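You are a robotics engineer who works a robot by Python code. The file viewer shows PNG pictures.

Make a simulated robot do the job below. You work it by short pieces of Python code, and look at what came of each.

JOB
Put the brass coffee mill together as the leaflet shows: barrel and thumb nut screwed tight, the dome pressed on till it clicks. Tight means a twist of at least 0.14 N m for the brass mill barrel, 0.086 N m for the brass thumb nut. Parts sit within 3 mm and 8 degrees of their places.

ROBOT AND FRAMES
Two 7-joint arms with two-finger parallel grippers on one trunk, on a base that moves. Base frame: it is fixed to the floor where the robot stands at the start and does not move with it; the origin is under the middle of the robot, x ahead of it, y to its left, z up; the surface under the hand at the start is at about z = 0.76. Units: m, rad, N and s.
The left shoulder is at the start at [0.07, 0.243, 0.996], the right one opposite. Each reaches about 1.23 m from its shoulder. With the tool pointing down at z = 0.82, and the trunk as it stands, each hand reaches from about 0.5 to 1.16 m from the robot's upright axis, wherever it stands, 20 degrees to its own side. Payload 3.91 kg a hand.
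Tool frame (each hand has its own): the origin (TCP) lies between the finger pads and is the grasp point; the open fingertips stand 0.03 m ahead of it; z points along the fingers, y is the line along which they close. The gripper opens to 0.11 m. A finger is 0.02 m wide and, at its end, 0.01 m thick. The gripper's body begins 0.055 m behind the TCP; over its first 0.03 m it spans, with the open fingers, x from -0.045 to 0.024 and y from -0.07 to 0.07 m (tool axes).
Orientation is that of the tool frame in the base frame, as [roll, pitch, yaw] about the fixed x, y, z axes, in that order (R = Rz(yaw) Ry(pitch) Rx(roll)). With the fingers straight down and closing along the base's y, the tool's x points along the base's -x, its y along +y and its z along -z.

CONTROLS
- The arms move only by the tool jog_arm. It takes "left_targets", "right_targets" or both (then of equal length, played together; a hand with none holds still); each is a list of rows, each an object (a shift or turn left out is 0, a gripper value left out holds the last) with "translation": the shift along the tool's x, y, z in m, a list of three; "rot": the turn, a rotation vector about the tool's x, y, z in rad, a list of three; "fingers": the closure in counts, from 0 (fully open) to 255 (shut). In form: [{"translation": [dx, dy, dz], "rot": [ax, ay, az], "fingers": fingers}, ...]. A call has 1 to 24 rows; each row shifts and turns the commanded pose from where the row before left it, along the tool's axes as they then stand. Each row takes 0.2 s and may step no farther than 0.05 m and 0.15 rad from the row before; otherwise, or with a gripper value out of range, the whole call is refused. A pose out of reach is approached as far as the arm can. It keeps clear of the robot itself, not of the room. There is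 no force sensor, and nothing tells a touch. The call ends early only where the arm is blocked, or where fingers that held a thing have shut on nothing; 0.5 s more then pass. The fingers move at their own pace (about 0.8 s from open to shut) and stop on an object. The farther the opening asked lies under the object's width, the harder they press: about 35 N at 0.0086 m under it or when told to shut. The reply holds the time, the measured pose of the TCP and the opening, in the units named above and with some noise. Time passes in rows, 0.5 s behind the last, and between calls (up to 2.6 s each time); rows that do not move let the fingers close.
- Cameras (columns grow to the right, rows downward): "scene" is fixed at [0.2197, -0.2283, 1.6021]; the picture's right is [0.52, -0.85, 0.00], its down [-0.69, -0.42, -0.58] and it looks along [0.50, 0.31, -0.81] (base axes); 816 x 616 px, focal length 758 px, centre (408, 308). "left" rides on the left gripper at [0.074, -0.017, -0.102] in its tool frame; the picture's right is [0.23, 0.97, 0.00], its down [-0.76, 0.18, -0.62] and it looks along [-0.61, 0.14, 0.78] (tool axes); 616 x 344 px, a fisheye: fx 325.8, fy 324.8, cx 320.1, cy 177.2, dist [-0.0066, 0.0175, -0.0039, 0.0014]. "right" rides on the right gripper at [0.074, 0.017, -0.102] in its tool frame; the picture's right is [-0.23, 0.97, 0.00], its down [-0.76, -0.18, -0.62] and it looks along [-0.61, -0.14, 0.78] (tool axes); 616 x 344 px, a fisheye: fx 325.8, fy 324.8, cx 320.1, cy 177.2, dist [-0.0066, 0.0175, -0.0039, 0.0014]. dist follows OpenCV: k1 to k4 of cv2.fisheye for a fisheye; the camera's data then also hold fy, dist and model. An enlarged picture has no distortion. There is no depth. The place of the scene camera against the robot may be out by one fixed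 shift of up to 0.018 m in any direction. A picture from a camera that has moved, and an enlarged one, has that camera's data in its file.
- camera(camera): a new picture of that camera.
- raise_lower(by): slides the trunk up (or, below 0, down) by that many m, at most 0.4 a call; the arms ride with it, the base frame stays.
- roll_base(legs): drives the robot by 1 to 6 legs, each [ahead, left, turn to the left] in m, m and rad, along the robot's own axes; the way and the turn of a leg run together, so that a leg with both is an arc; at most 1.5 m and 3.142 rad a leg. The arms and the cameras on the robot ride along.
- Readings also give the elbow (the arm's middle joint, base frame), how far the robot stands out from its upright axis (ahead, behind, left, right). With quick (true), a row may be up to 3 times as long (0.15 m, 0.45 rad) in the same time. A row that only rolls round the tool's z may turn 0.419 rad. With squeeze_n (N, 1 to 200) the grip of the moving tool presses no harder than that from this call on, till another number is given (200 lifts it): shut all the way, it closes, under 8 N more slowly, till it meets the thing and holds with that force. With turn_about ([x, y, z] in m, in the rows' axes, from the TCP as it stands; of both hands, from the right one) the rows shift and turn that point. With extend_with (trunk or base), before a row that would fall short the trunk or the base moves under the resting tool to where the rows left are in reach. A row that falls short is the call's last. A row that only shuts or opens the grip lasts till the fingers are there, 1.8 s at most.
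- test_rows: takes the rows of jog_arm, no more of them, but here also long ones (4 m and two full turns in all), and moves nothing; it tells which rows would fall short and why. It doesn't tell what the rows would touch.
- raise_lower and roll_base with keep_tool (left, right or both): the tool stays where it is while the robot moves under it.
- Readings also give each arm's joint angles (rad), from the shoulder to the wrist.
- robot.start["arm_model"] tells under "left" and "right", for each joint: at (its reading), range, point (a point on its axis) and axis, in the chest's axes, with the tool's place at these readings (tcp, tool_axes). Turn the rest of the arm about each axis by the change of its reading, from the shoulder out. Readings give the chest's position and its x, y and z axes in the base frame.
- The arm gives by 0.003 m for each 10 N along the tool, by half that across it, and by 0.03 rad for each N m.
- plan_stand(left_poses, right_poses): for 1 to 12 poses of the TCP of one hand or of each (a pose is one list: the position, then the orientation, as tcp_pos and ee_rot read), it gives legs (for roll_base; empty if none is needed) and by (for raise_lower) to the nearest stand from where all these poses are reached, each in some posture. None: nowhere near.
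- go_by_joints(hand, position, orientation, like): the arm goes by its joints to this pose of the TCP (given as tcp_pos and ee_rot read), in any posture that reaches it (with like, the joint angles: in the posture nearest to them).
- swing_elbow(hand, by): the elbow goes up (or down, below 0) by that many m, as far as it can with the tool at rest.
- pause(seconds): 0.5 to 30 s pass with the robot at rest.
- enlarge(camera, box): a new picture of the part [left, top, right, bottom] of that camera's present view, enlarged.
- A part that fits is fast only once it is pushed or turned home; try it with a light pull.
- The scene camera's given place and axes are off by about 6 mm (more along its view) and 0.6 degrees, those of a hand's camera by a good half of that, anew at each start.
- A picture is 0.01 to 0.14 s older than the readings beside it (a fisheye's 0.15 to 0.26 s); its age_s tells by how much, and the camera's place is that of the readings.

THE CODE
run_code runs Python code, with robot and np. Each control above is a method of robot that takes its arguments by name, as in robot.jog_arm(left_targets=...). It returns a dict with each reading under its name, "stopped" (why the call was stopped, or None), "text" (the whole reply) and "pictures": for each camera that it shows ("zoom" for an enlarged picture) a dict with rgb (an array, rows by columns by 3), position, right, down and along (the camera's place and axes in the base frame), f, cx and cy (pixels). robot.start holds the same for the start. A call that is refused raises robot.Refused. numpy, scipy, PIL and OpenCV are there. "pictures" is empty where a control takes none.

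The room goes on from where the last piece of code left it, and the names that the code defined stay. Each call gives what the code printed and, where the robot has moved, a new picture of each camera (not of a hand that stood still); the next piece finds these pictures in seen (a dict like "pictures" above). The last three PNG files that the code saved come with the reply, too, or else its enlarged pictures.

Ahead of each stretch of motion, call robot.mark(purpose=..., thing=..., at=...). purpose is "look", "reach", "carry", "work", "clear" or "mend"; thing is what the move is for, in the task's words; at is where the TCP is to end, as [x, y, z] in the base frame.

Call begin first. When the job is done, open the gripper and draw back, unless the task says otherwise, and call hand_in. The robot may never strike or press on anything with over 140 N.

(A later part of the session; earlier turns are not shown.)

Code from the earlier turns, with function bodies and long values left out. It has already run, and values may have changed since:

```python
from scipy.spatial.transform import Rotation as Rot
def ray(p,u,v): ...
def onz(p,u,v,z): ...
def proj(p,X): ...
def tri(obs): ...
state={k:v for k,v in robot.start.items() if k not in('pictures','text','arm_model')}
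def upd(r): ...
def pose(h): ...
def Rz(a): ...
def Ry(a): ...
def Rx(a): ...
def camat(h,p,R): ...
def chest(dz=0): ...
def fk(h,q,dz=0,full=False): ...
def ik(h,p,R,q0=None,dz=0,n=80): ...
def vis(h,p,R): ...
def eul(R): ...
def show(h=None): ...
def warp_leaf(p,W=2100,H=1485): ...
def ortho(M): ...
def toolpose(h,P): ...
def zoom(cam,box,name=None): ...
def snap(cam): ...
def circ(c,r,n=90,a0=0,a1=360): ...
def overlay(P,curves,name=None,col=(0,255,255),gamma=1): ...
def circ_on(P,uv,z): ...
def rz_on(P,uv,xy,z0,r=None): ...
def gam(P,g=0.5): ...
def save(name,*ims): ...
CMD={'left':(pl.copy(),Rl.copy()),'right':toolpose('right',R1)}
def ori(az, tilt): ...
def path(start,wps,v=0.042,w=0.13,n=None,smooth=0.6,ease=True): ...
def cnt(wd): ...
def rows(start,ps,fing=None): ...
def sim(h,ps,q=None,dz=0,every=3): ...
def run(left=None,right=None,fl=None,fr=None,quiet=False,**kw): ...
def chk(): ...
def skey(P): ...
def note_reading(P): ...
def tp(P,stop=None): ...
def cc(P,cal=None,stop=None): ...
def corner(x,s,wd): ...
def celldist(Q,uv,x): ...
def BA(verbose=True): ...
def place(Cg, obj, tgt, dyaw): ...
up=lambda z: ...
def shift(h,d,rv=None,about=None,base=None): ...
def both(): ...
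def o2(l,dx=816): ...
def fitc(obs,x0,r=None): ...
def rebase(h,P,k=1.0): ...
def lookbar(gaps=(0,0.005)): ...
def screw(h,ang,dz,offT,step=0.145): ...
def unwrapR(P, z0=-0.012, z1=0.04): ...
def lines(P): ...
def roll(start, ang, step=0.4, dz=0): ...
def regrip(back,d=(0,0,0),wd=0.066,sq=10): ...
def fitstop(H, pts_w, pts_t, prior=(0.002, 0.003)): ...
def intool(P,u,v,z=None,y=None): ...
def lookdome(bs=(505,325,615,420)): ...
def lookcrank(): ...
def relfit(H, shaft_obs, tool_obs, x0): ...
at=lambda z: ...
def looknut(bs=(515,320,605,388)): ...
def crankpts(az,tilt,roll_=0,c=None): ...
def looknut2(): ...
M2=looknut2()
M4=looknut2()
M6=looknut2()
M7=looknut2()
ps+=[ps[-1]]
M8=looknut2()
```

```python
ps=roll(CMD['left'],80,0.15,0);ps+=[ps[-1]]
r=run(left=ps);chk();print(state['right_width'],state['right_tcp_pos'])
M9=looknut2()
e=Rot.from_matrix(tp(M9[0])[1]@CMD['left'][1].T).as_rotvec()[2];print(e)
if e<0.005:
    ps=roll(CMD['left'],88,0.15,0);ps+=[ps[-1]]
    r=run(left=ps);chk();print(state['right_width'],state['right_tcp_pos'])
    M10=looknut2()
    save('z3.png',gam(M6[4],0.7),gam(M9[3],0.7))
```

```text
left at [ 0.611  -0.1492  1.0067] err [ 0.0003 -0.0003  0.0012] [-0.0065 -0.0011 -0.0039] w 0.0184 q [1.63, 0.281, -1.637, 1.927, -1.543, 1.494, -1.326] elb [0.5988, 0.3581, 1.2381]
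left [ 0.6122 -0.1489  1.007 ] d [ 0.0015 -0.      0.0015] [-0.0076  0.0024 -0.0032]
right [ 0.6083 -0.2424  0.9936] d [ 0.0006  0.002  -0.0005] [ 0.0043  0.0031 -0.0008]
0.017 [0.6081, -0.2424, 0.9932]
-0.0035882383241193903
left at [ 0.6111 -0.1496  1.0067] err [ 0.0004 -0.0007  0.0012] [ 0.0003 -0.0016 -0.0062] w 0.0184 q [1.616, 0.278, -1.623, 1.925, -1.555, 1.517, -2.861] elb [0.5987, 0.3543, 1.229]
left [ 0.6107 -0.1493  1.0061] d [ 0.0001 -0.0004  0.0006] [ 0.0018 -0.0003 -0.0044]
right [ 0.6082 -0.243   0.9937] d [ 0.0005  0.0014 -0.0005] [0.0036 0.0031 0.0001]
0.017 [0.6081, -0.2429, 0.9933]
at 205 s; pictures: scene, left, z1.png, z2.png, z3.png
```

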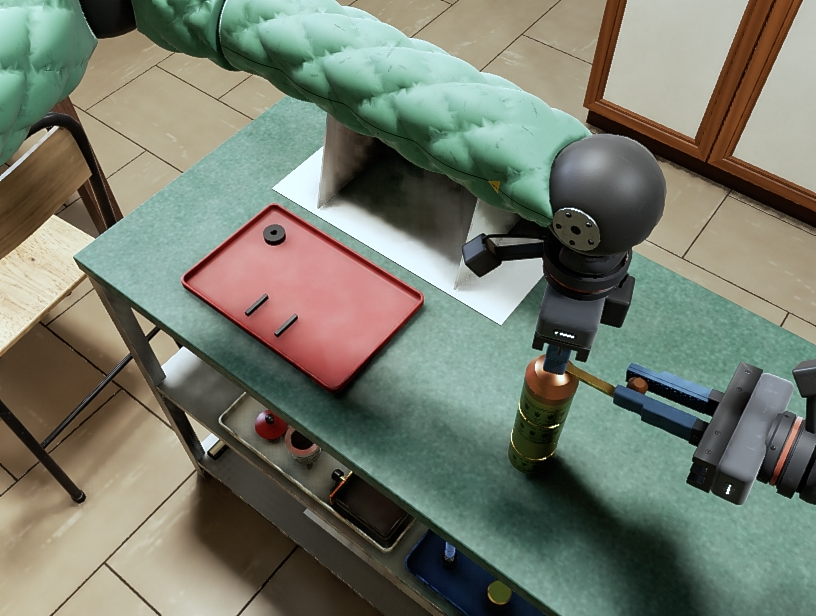

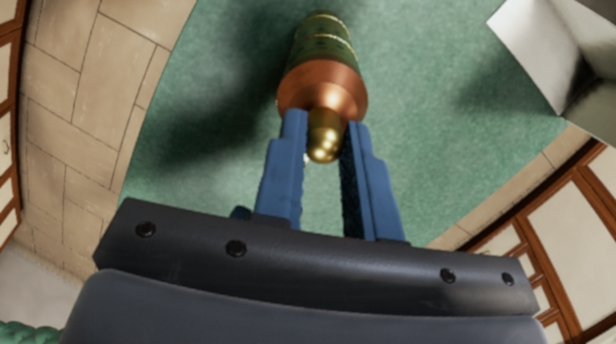

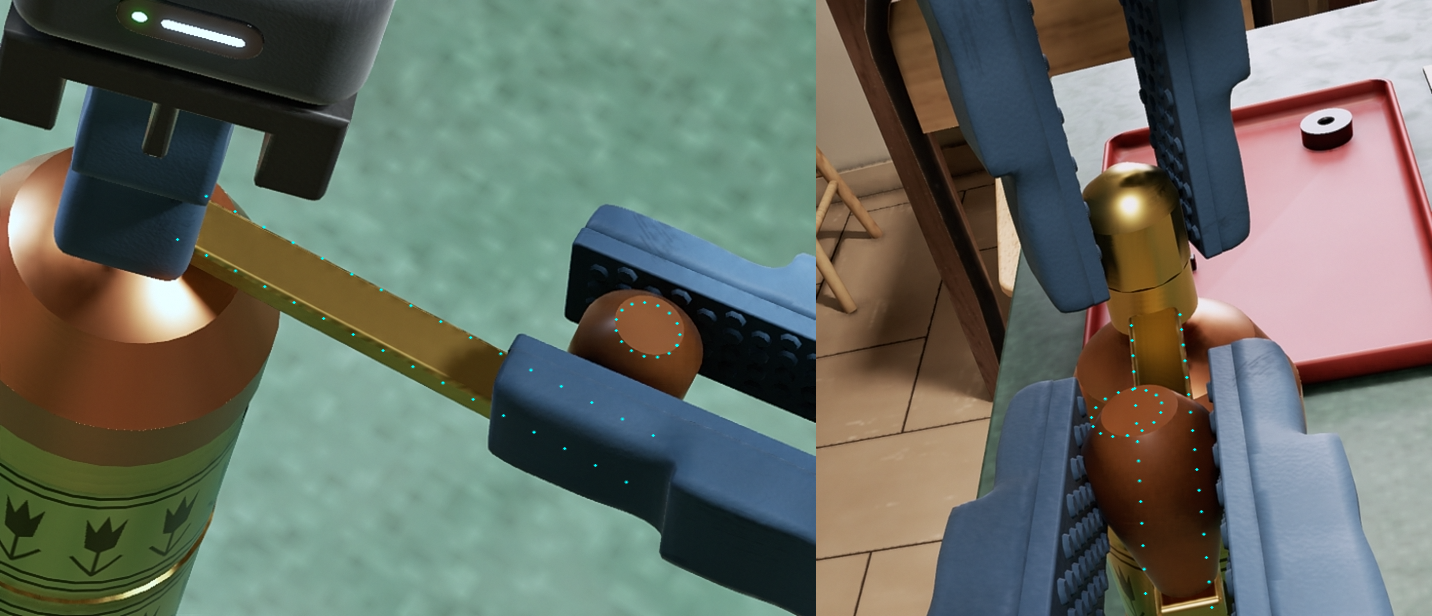

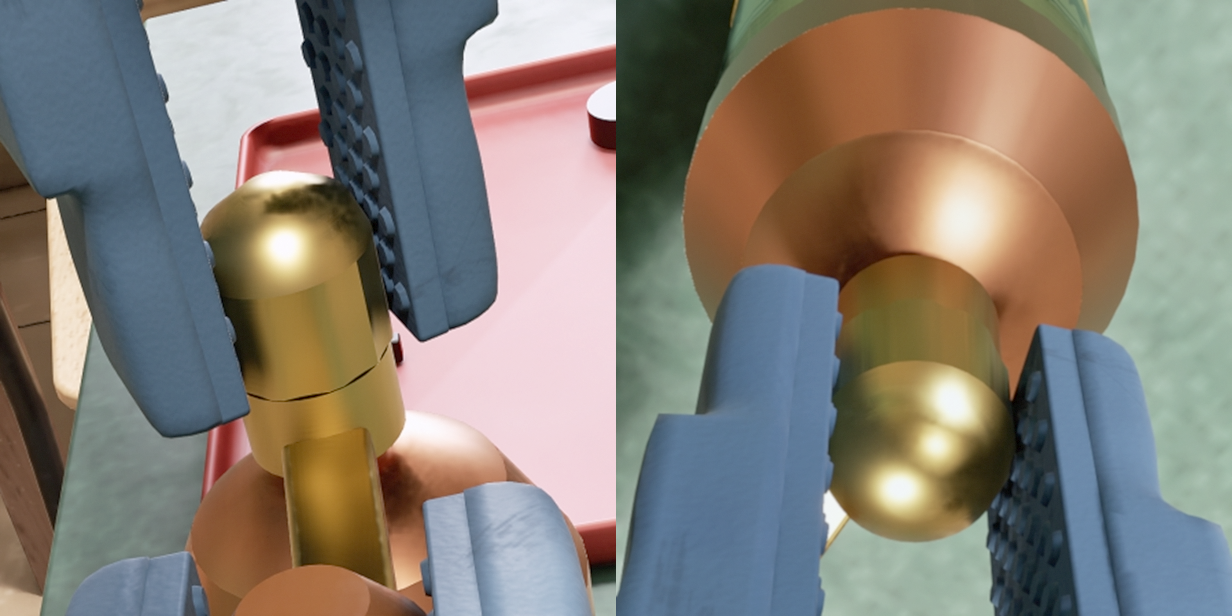

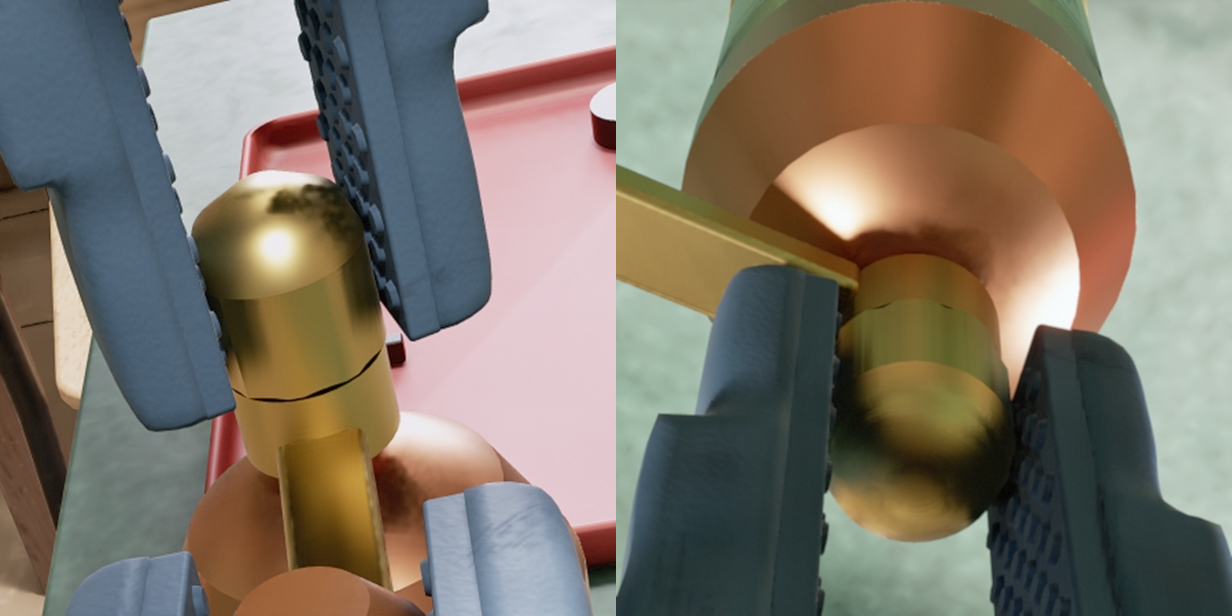

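```python
p,R=CMD['left']
ps=[(p,R)]+roll((p,R),-168);ps+=[ps[-1]]
r=run(left=ps,fl={0:cnt(0.030)},squeeze_n=20);chk()
M11=looknut2()
save('z3.png',gam(M10[4],0.7),gam(M8[4],0.7))
```

```text
left at [ 0.6116 -0.1494  1.0072] err [ 0.0009 -0.0005  0.0017] [0.002  0.0026 0.0068] w 0.0304 q [1.648, 0.276, -1.655, 1.922, -1.531, 1.484, 0.077] elb [0.5979, 0.3552, 1.244]
left [ 0.6121 -0.1487  1.0078] d [0.0014 0.0002 0.0023] [0.0001 0.0026 0.0043]
right [ 0.6083 -0.2427  0.9937] d [ 0.0006  0.0017 -0.0005] [ 0.0037  0.003  -0.0003]
at 208 s; pictures: scene, left, z1.png, z2.png, z3.png
```

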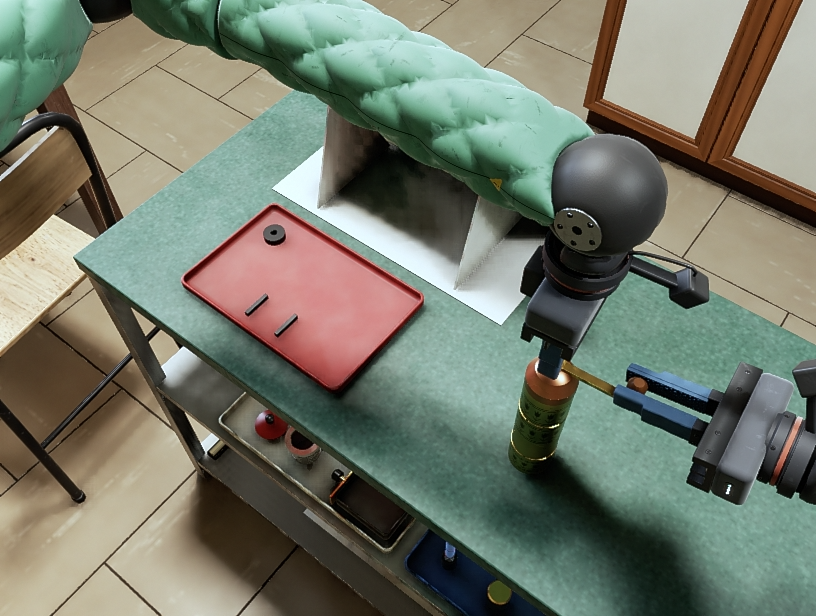

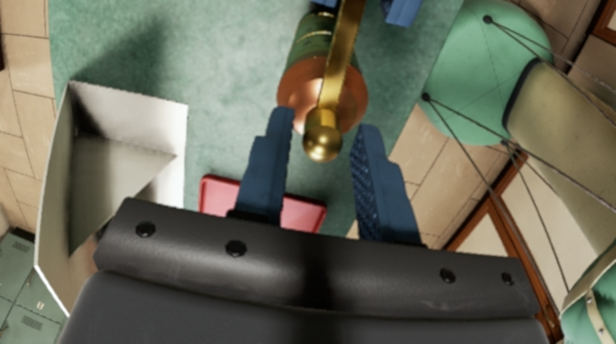

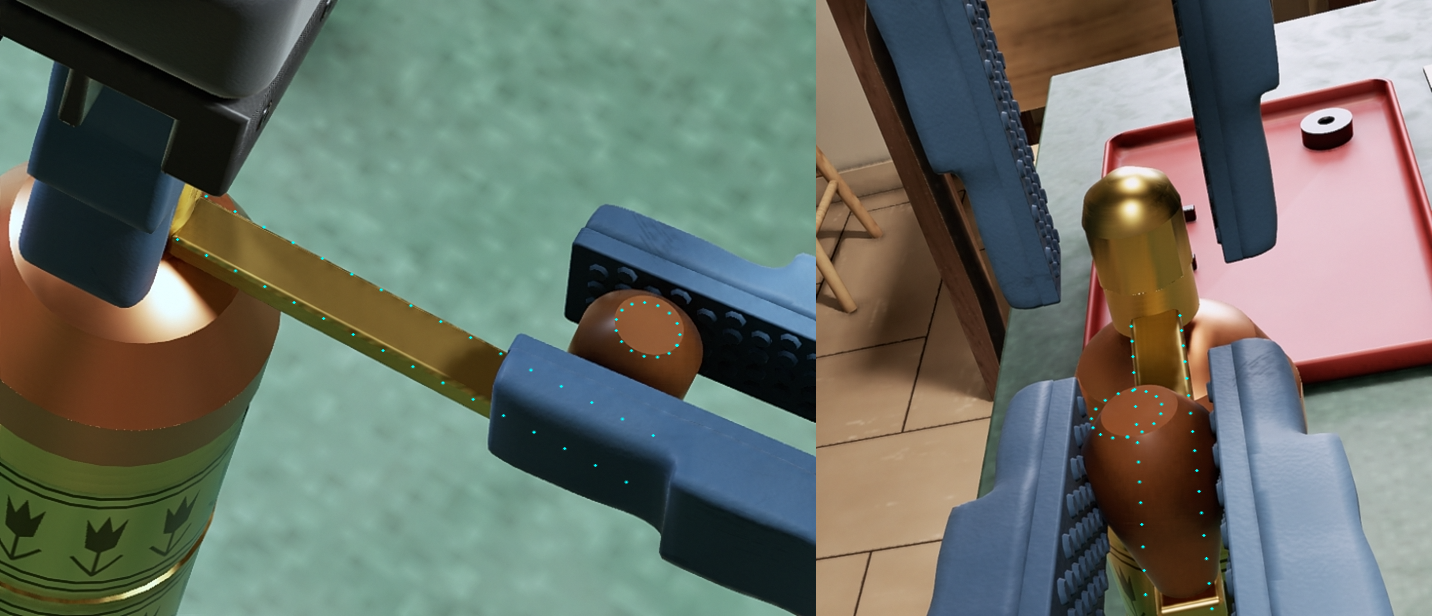

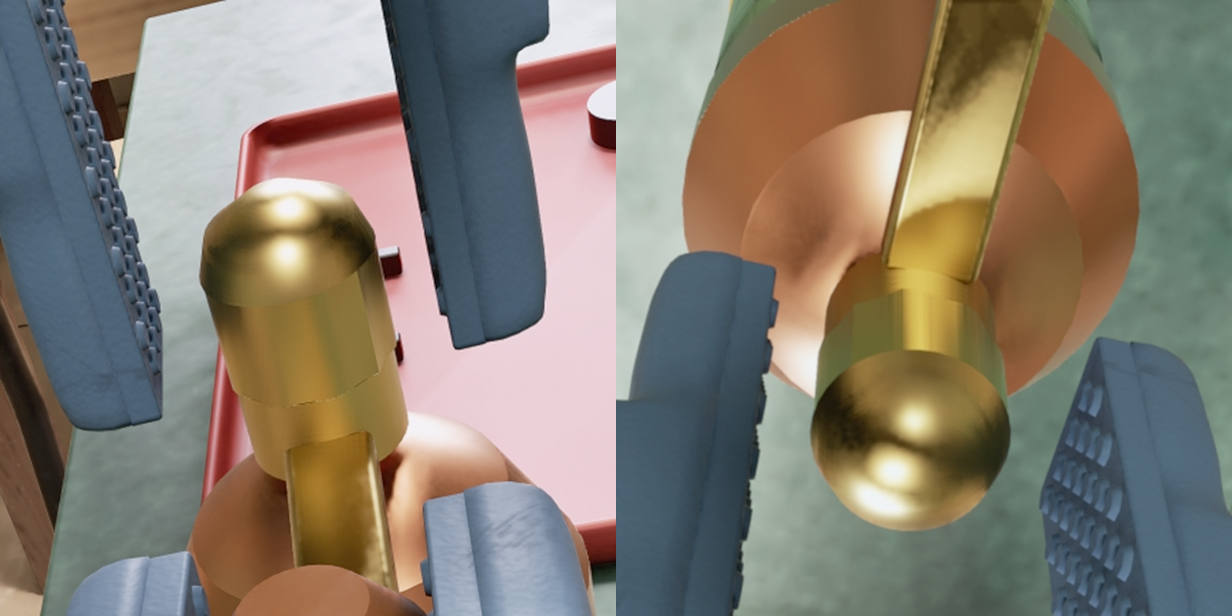

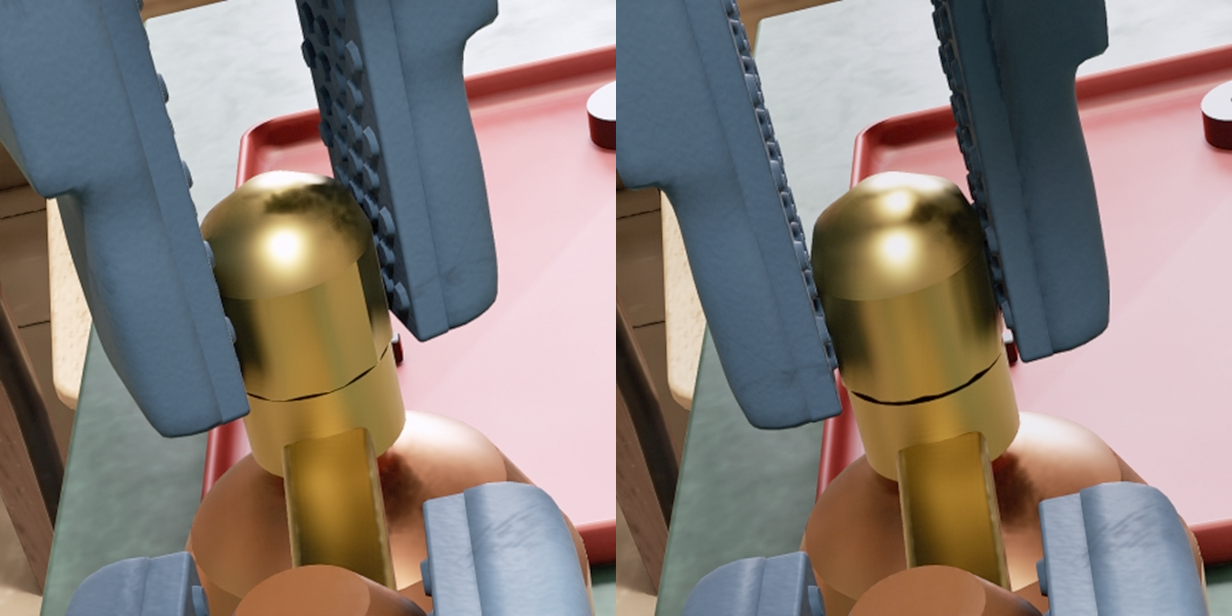

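```python
r=run(left=[CMD['left']],fl={0:255},squeeze_n=20);chk()
M12=looknut2()
ps=roll(CMD['left'],60,0.14,-0.0004);ps+=[ps[-1]]
r=run(left=ps);chk();print(state['right_width'],state['right_tcp_pos'])
M13=looknut2()
save('z3.png',gam(M12[4],0.7),gam(M12[3],0.7))
```

```text
left at [ 0.611  -0.1498  1.0072] err [ 0.0003 -0.0009  0.0017] [ 0.      0.0026 -0.0002] w 0.0178 q [1.648, 0.276, -1.655, 1.923, -1.532, 1.484, 0.072] elb [0.6003, 0.3545, 1.2422]
left [ 0.6108 -0.1486  1.0063] d [0.0001 0.0003 0.0008] [-0.0013 -0.0002 -0.0004]
right [ 0.609  -0.2427  0.993 ] d [ 0.0013  0.0017 -0.0011] [ 0.005   0.0041 -0.002 ]
left at [ 0.6111 -0.1497  1.007 ] err [ 0.0004 -0.0008  0.0019] [-0.001   0.0006 -0.    ] w 0.0179 q [1.637, 0.276, -1.644, 1.925, -1.541, 1.496, -0.972] elb [0.5991, 0.3528, 1.2407]
left [ 0.6119 -0.149   1.0064] d [ 0.0013 -0.0001  0.0013] [-0.0004 -0.0004 -0.0002]
right [ 0.609  -0.2425  0.9929] d [ 0.0013  0.0019 -0.0013] [ 0.0056  0.0042 -0.0017]
0.017 [0.6077, -0.2431, 0.9928]
at 211 s; pictures: scene, left, z1.png, z2.png, z3.png
```

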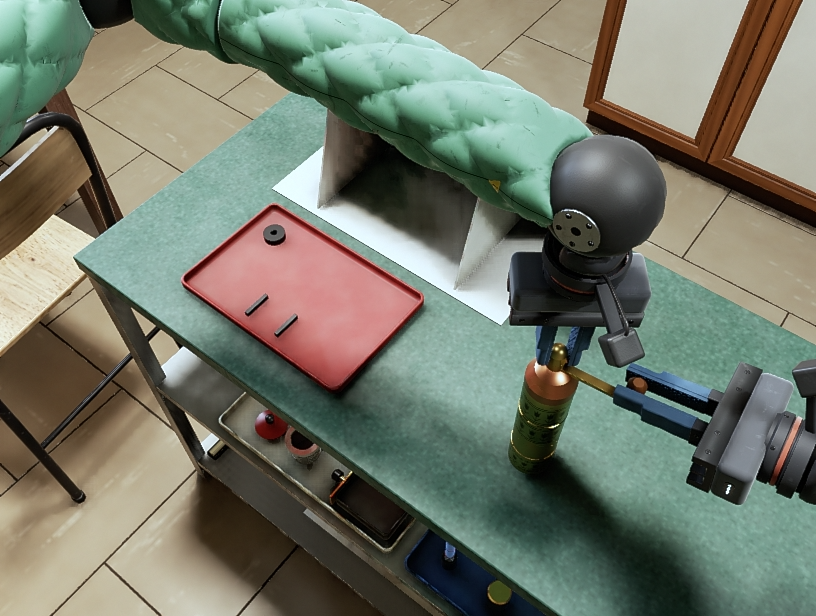

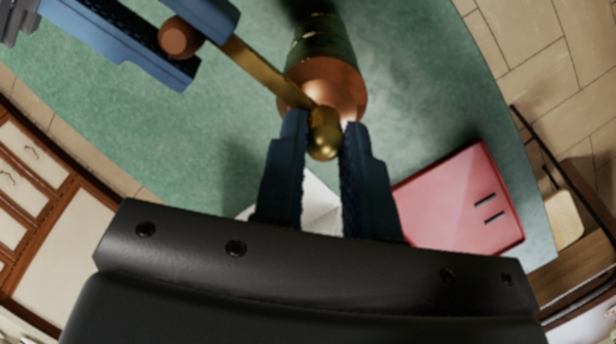

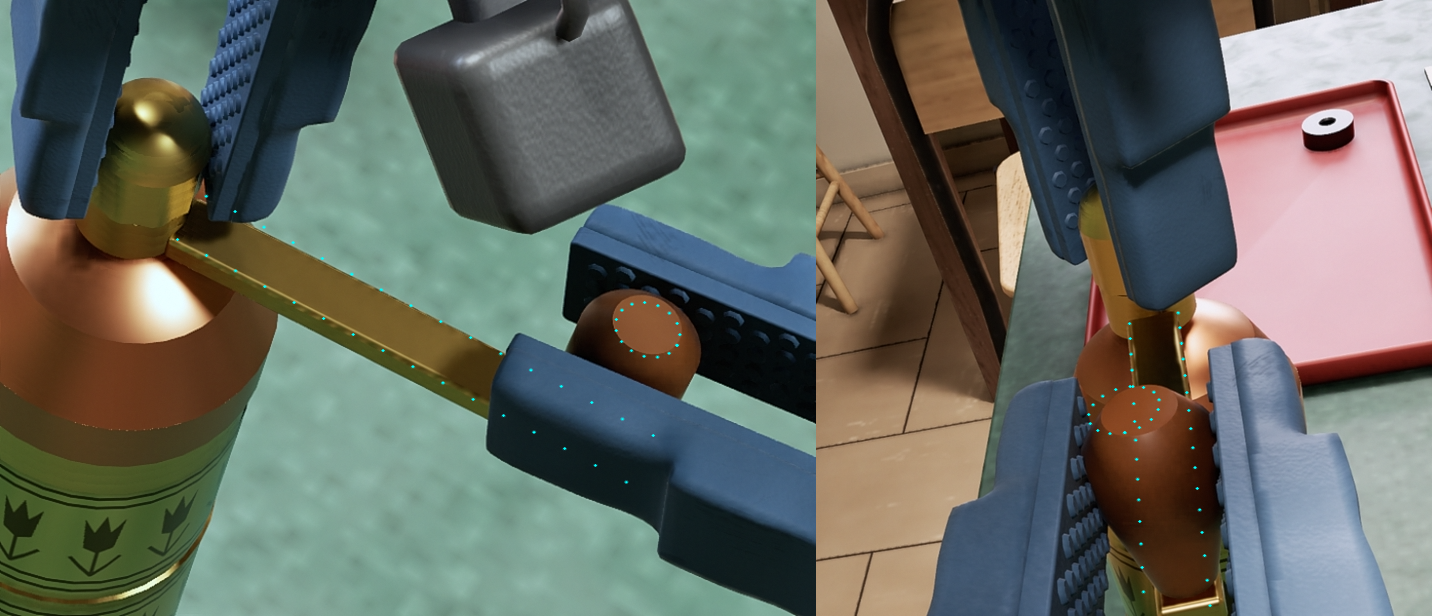

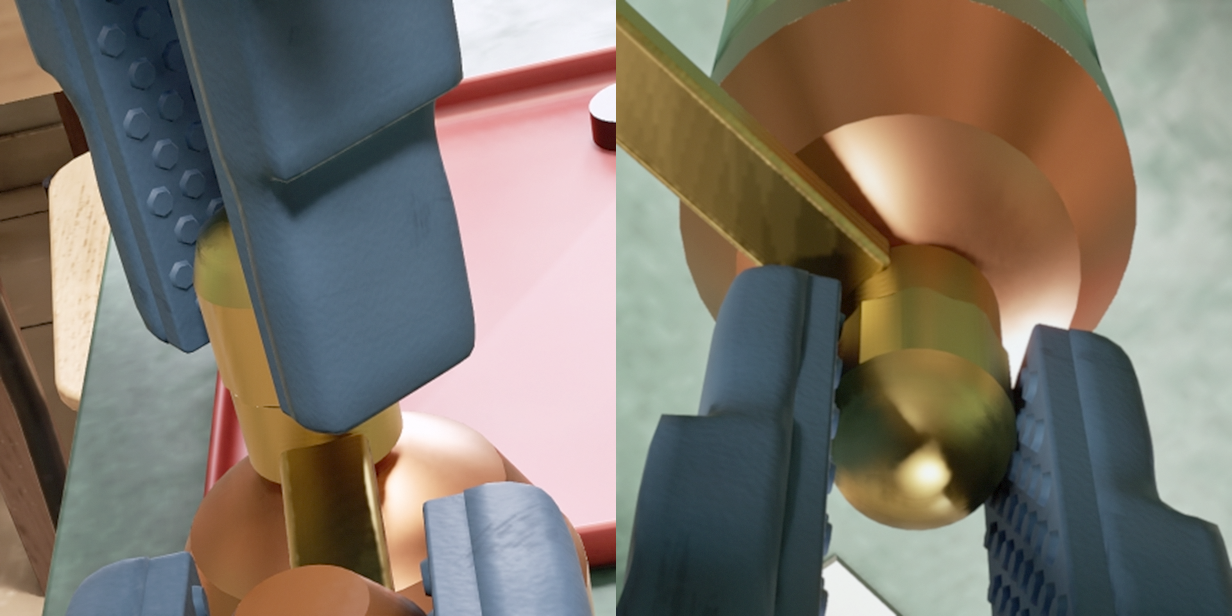

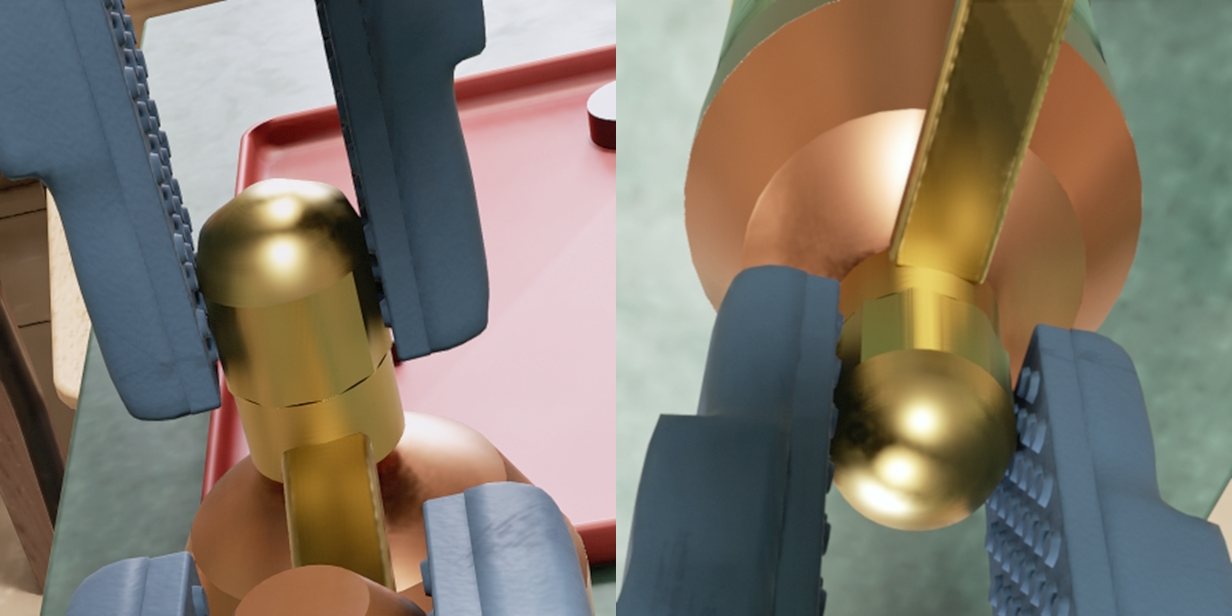

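```python
ps=roll(CMD['left'],55,0.14,-0.0001);ps+=[ps[-1]]
r=run(left=ps);chk();print(state['right_width'],state['right_tcp_pos'])
M14=looknut2()
e=Rot.from_matrix(tp(M14[0])[1]@CMD['left'][1].T).as_rotvec()[2];print(e)
if e<0.004:
    ps=roll(CMD['left'],53,0.14,-0.0001);ps+=[ps[-1]]
    r=run(left=ps);chk();print(state['right_width'],state['right_tcp_pos'])
    M15=looknut2()
    save('z3.png',gam(M14[4],0.7),gam(M14[3],0.7))
```

```text
left at [ 0.6112 -0.1494  1.0069] err [ 0.0005 -0.0005  0.0019] [-0.0019 -0.0002  0.0027] w 0.0179 q [1.62, 0.279, -1.627, 1.925, -1.55, 1.51, -1.934] elb [0.6011, 0.3555, 1.2325]
left [ 0.6101 -0.1494  1.0071] d [-0.0006 -0.0005  0.0021] [-0.0009  0.0016  0.0009]
right [ 0.6084 -0.2417  0.9925] d [ 0.0007  0.0027 -0.0016] [ 0.0033  0.0027 -0.0024]
0.017 [0.6086, -0.2425, 0.9938]
0.0018009453465188418
left at [ 0.6111 -0.1496  1.0067] err [ 0.0004 -0.0007  0.0018] [-0.0003  0.0016 -0.0022] w 0.0175 q [1.613, 0.279, -1.62, 1.923, -1.553, 1.517, -2.862] elb [0.6013, 0.357, 1.2275]
left [ 0.6111 -0.1476  1.0063] d [0.0004 0.0013 0.0014] [ 0.002   0.0021 -0.0027]
right [ 0.6083 -0.2421  0.9926] d [ 0.0006  0.0024 -0.0016] [ 0.0038  0.0031 -0.002 ]
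0.017 [0.6085, -0.2429, 0.9939]
at 215 s; pictures: scene, left, z1.png, z2.png, z3.png
```

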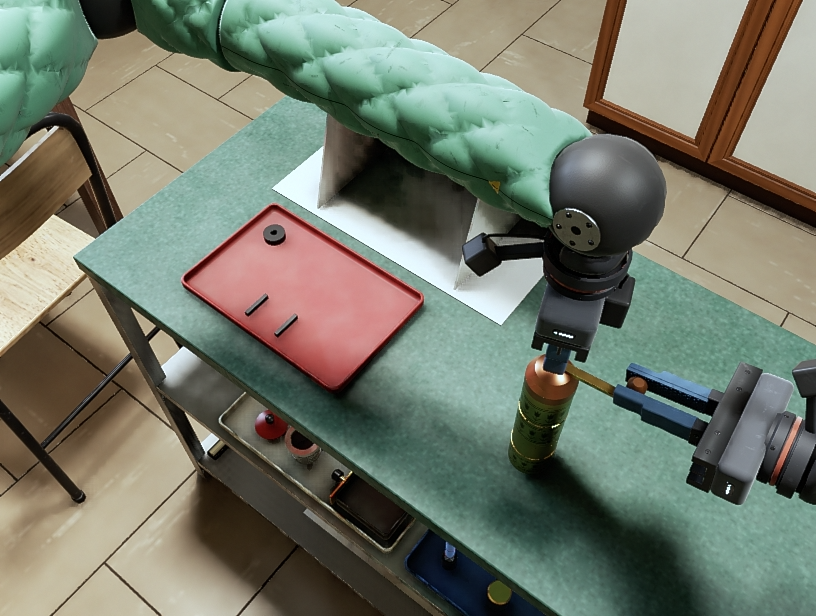

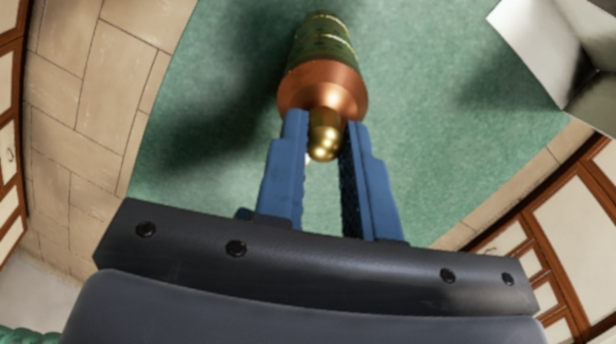

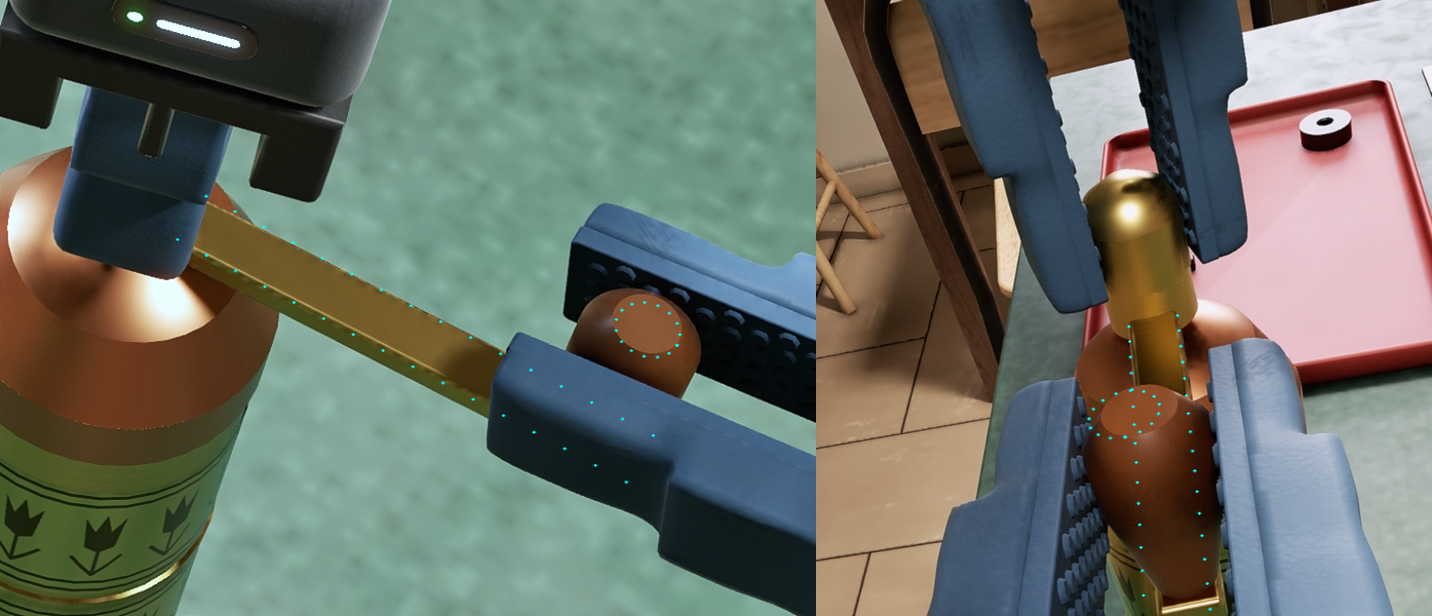

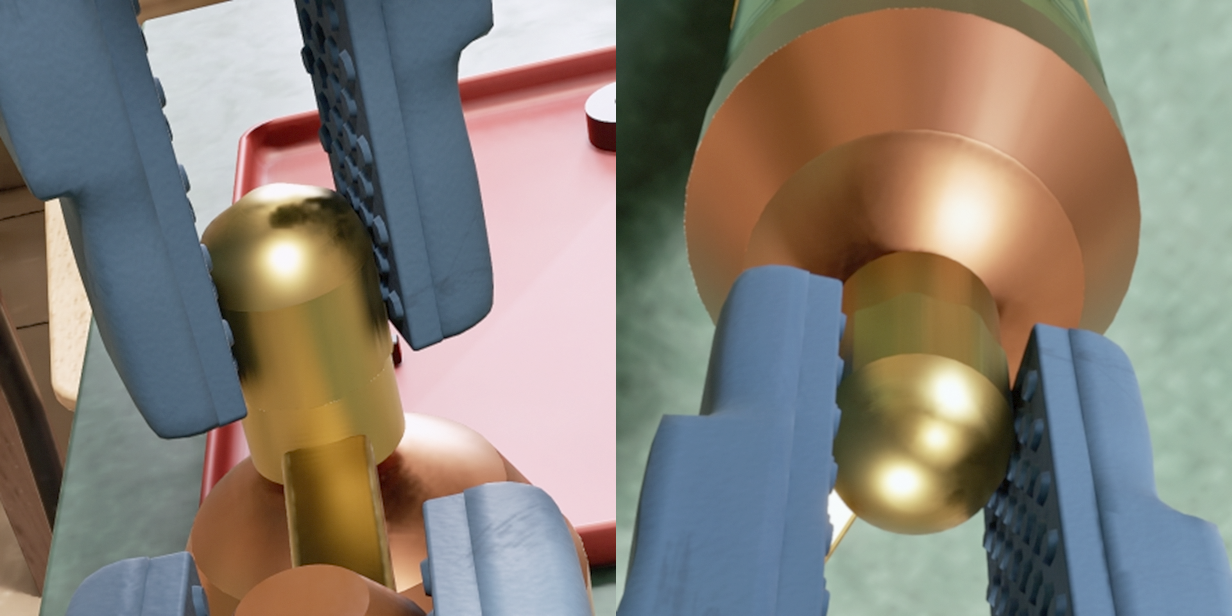

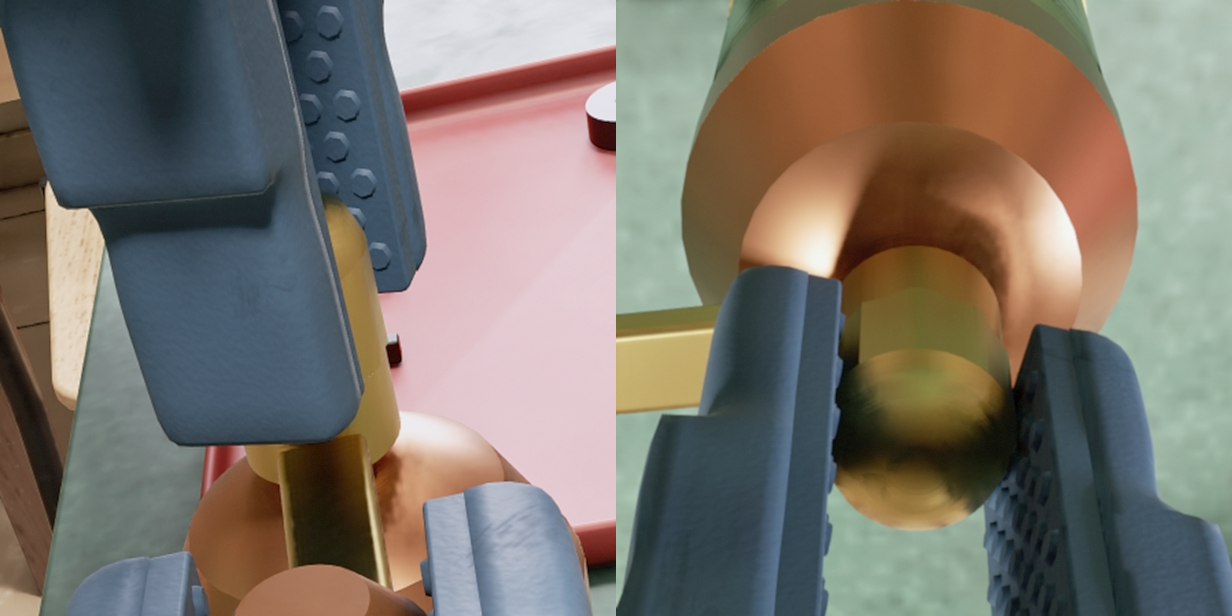

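```python
def yawerr():
    L,R_=both();return Rot.from_matrix(tp(L)[1]@CMD['left'][1].T).as_rotvec()[2],state['left_joint angles'][6],tp(R_)[0],state['left_width'],state['right_width']
def nz(): return gam(zoom('scene',[539,338,583,376]),0.7)[:,100:716]
r=run(right=[CMD['right']],squeeze_n=12,quiet=True)
regrip(125,(0,0,0),wd=0.030,sq=32);upd(robot.pause(seconds=0.5));print(yawerr())
A0=nz();M16=looknut2()
ims=[A0];ls=[gam(M16[3],0.7)]
for k in range(2):
    ps=roll(CMD['left'],16,0.14,0);ps+=[ps[-1]]
    r=run(left=ps,quiet=True);print(yawerr());ims.append(nz());ls.append(gam(zoom('left',[265,60,385,180]),0.7))
save('z1.png',*ims);save('z2.png',*ls)
```

```text
left at [ 0.6104 -0.1485  1.0065] err [-0.0003  0.0004  0.0016] [-0.0055  0.0029 -0.0017] w 0.0175 q [1.634, 0.281, -1.639, 1.927, -1.541, 1.494, -0.681] elb [0.6019, 0.3577, 1.2339]
(np.float64(-0.0022401201164035595), -0.681, array([ 0.6082, -0.2415,  0.9936]), 0.0175, 0.0172)
(np.float64(-0.0023763296337475895), -0.958, array([ 0.6083, -0.2418,  0.9934]), 0.0175, 0.0172)
(np.float64(-0.00022138980988927856), -1.236, array([ 0.6085, -0.2417,  0.9934]), 0.0175, 0.0172)
at 221 s; pictures: scene, left, z1.png, z2.png
```

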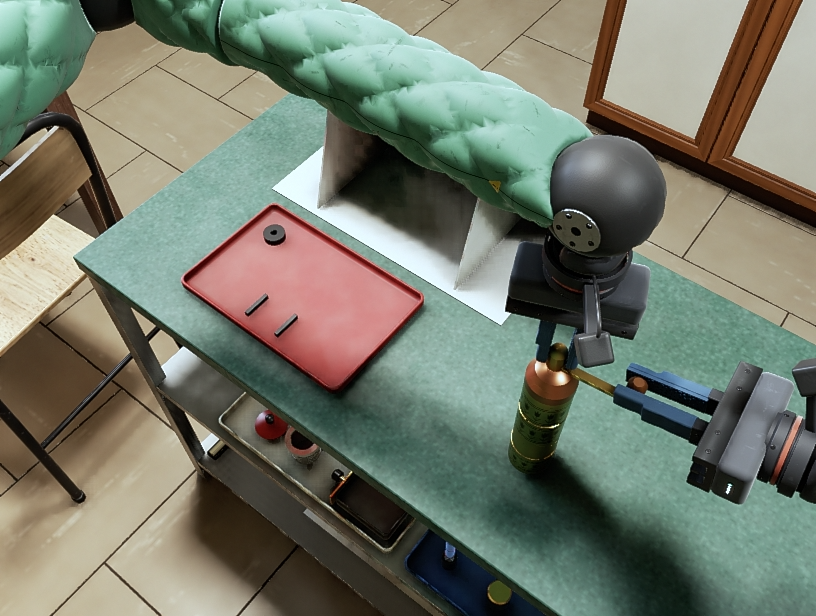

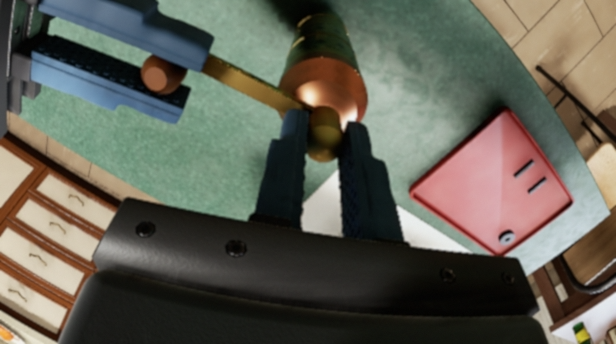

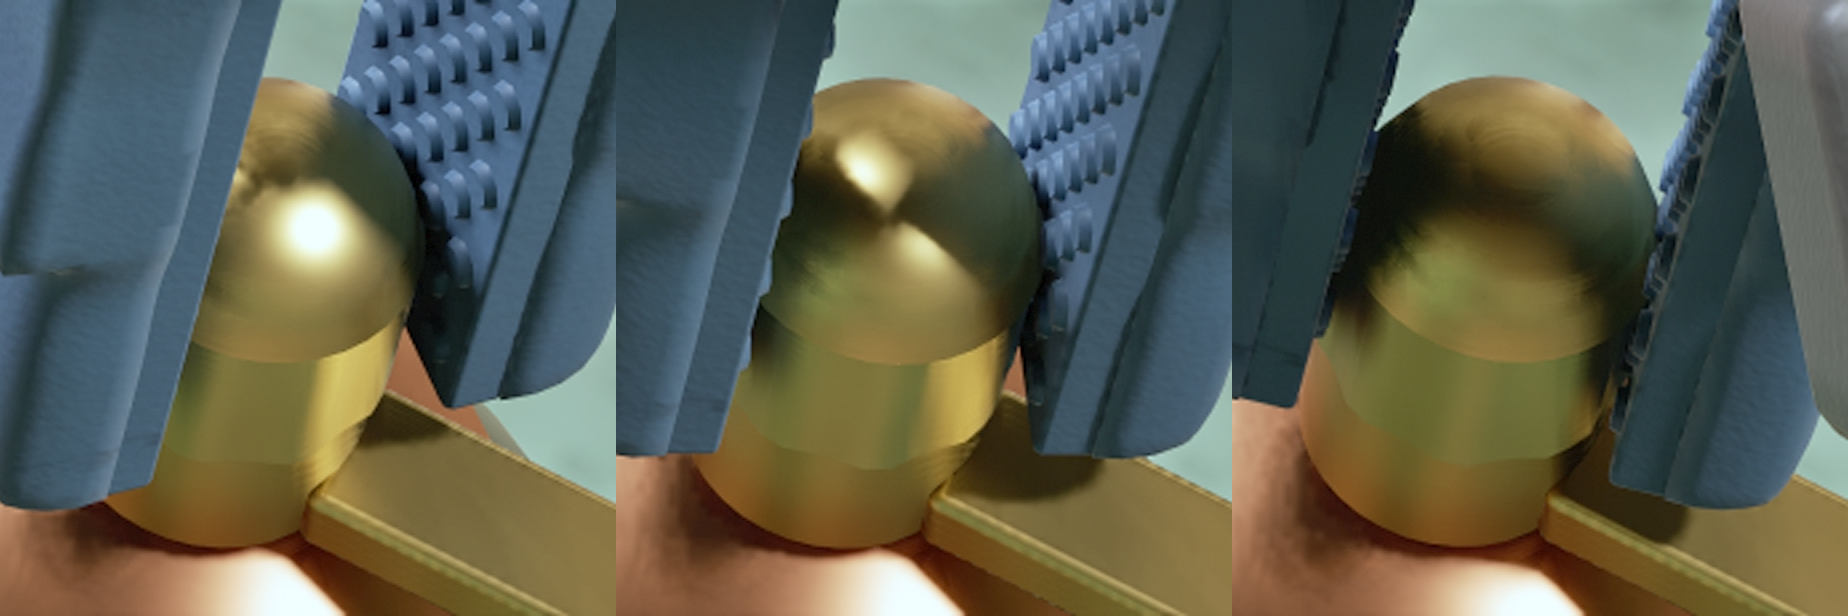

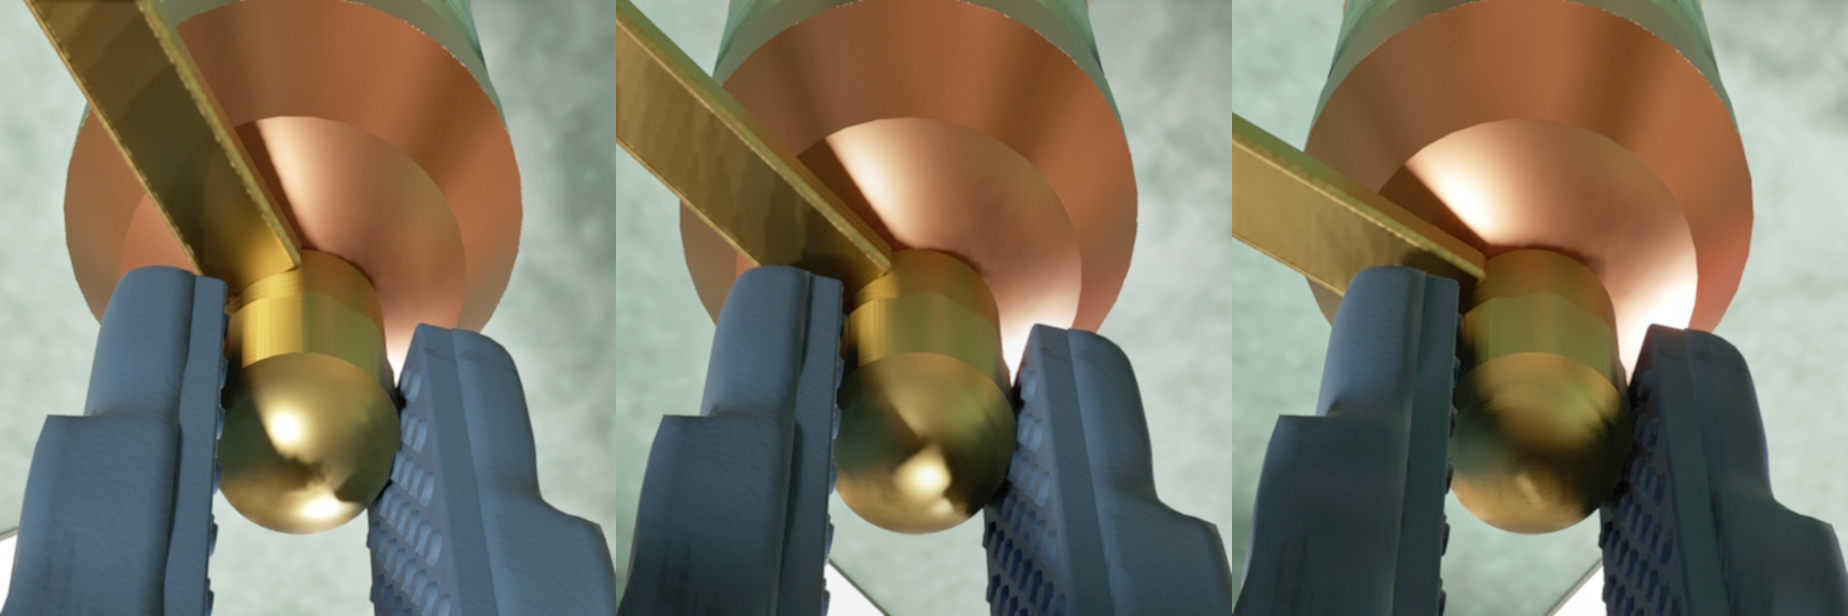

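```python
def lz(): return gam(zoom('left',[295,105,355,170]),0.7)
def rz(): return gam(zoom('right',[285,35,355,105]),0.7)
ls=[lz()];rs=[]
for k in range(2):
    ps=roll(CMD['left'],24,0.14,0);ps+=[ps[-1]]
    r=run(left=ps,quiet=True);ye=yawerr();print(ye);ls.append(lz());rs.append(rz())
    if ye[0]>0.005: break
save('z1.png',*ls);save('z2.png',*rs)
```

```text
(np.float64(0.004048112364443963), -1.651, array([ 0.6098, -0.2418,  0.9928]), 0.0175, 0.0172)
(np.float64(0.008037531319536708), -2.065, array([ 0.6092, -0.2422,  0.993 ]), 0.0175, 0.0172)
at 223 s; pictures: scene, left, z1.png, z2.png
```

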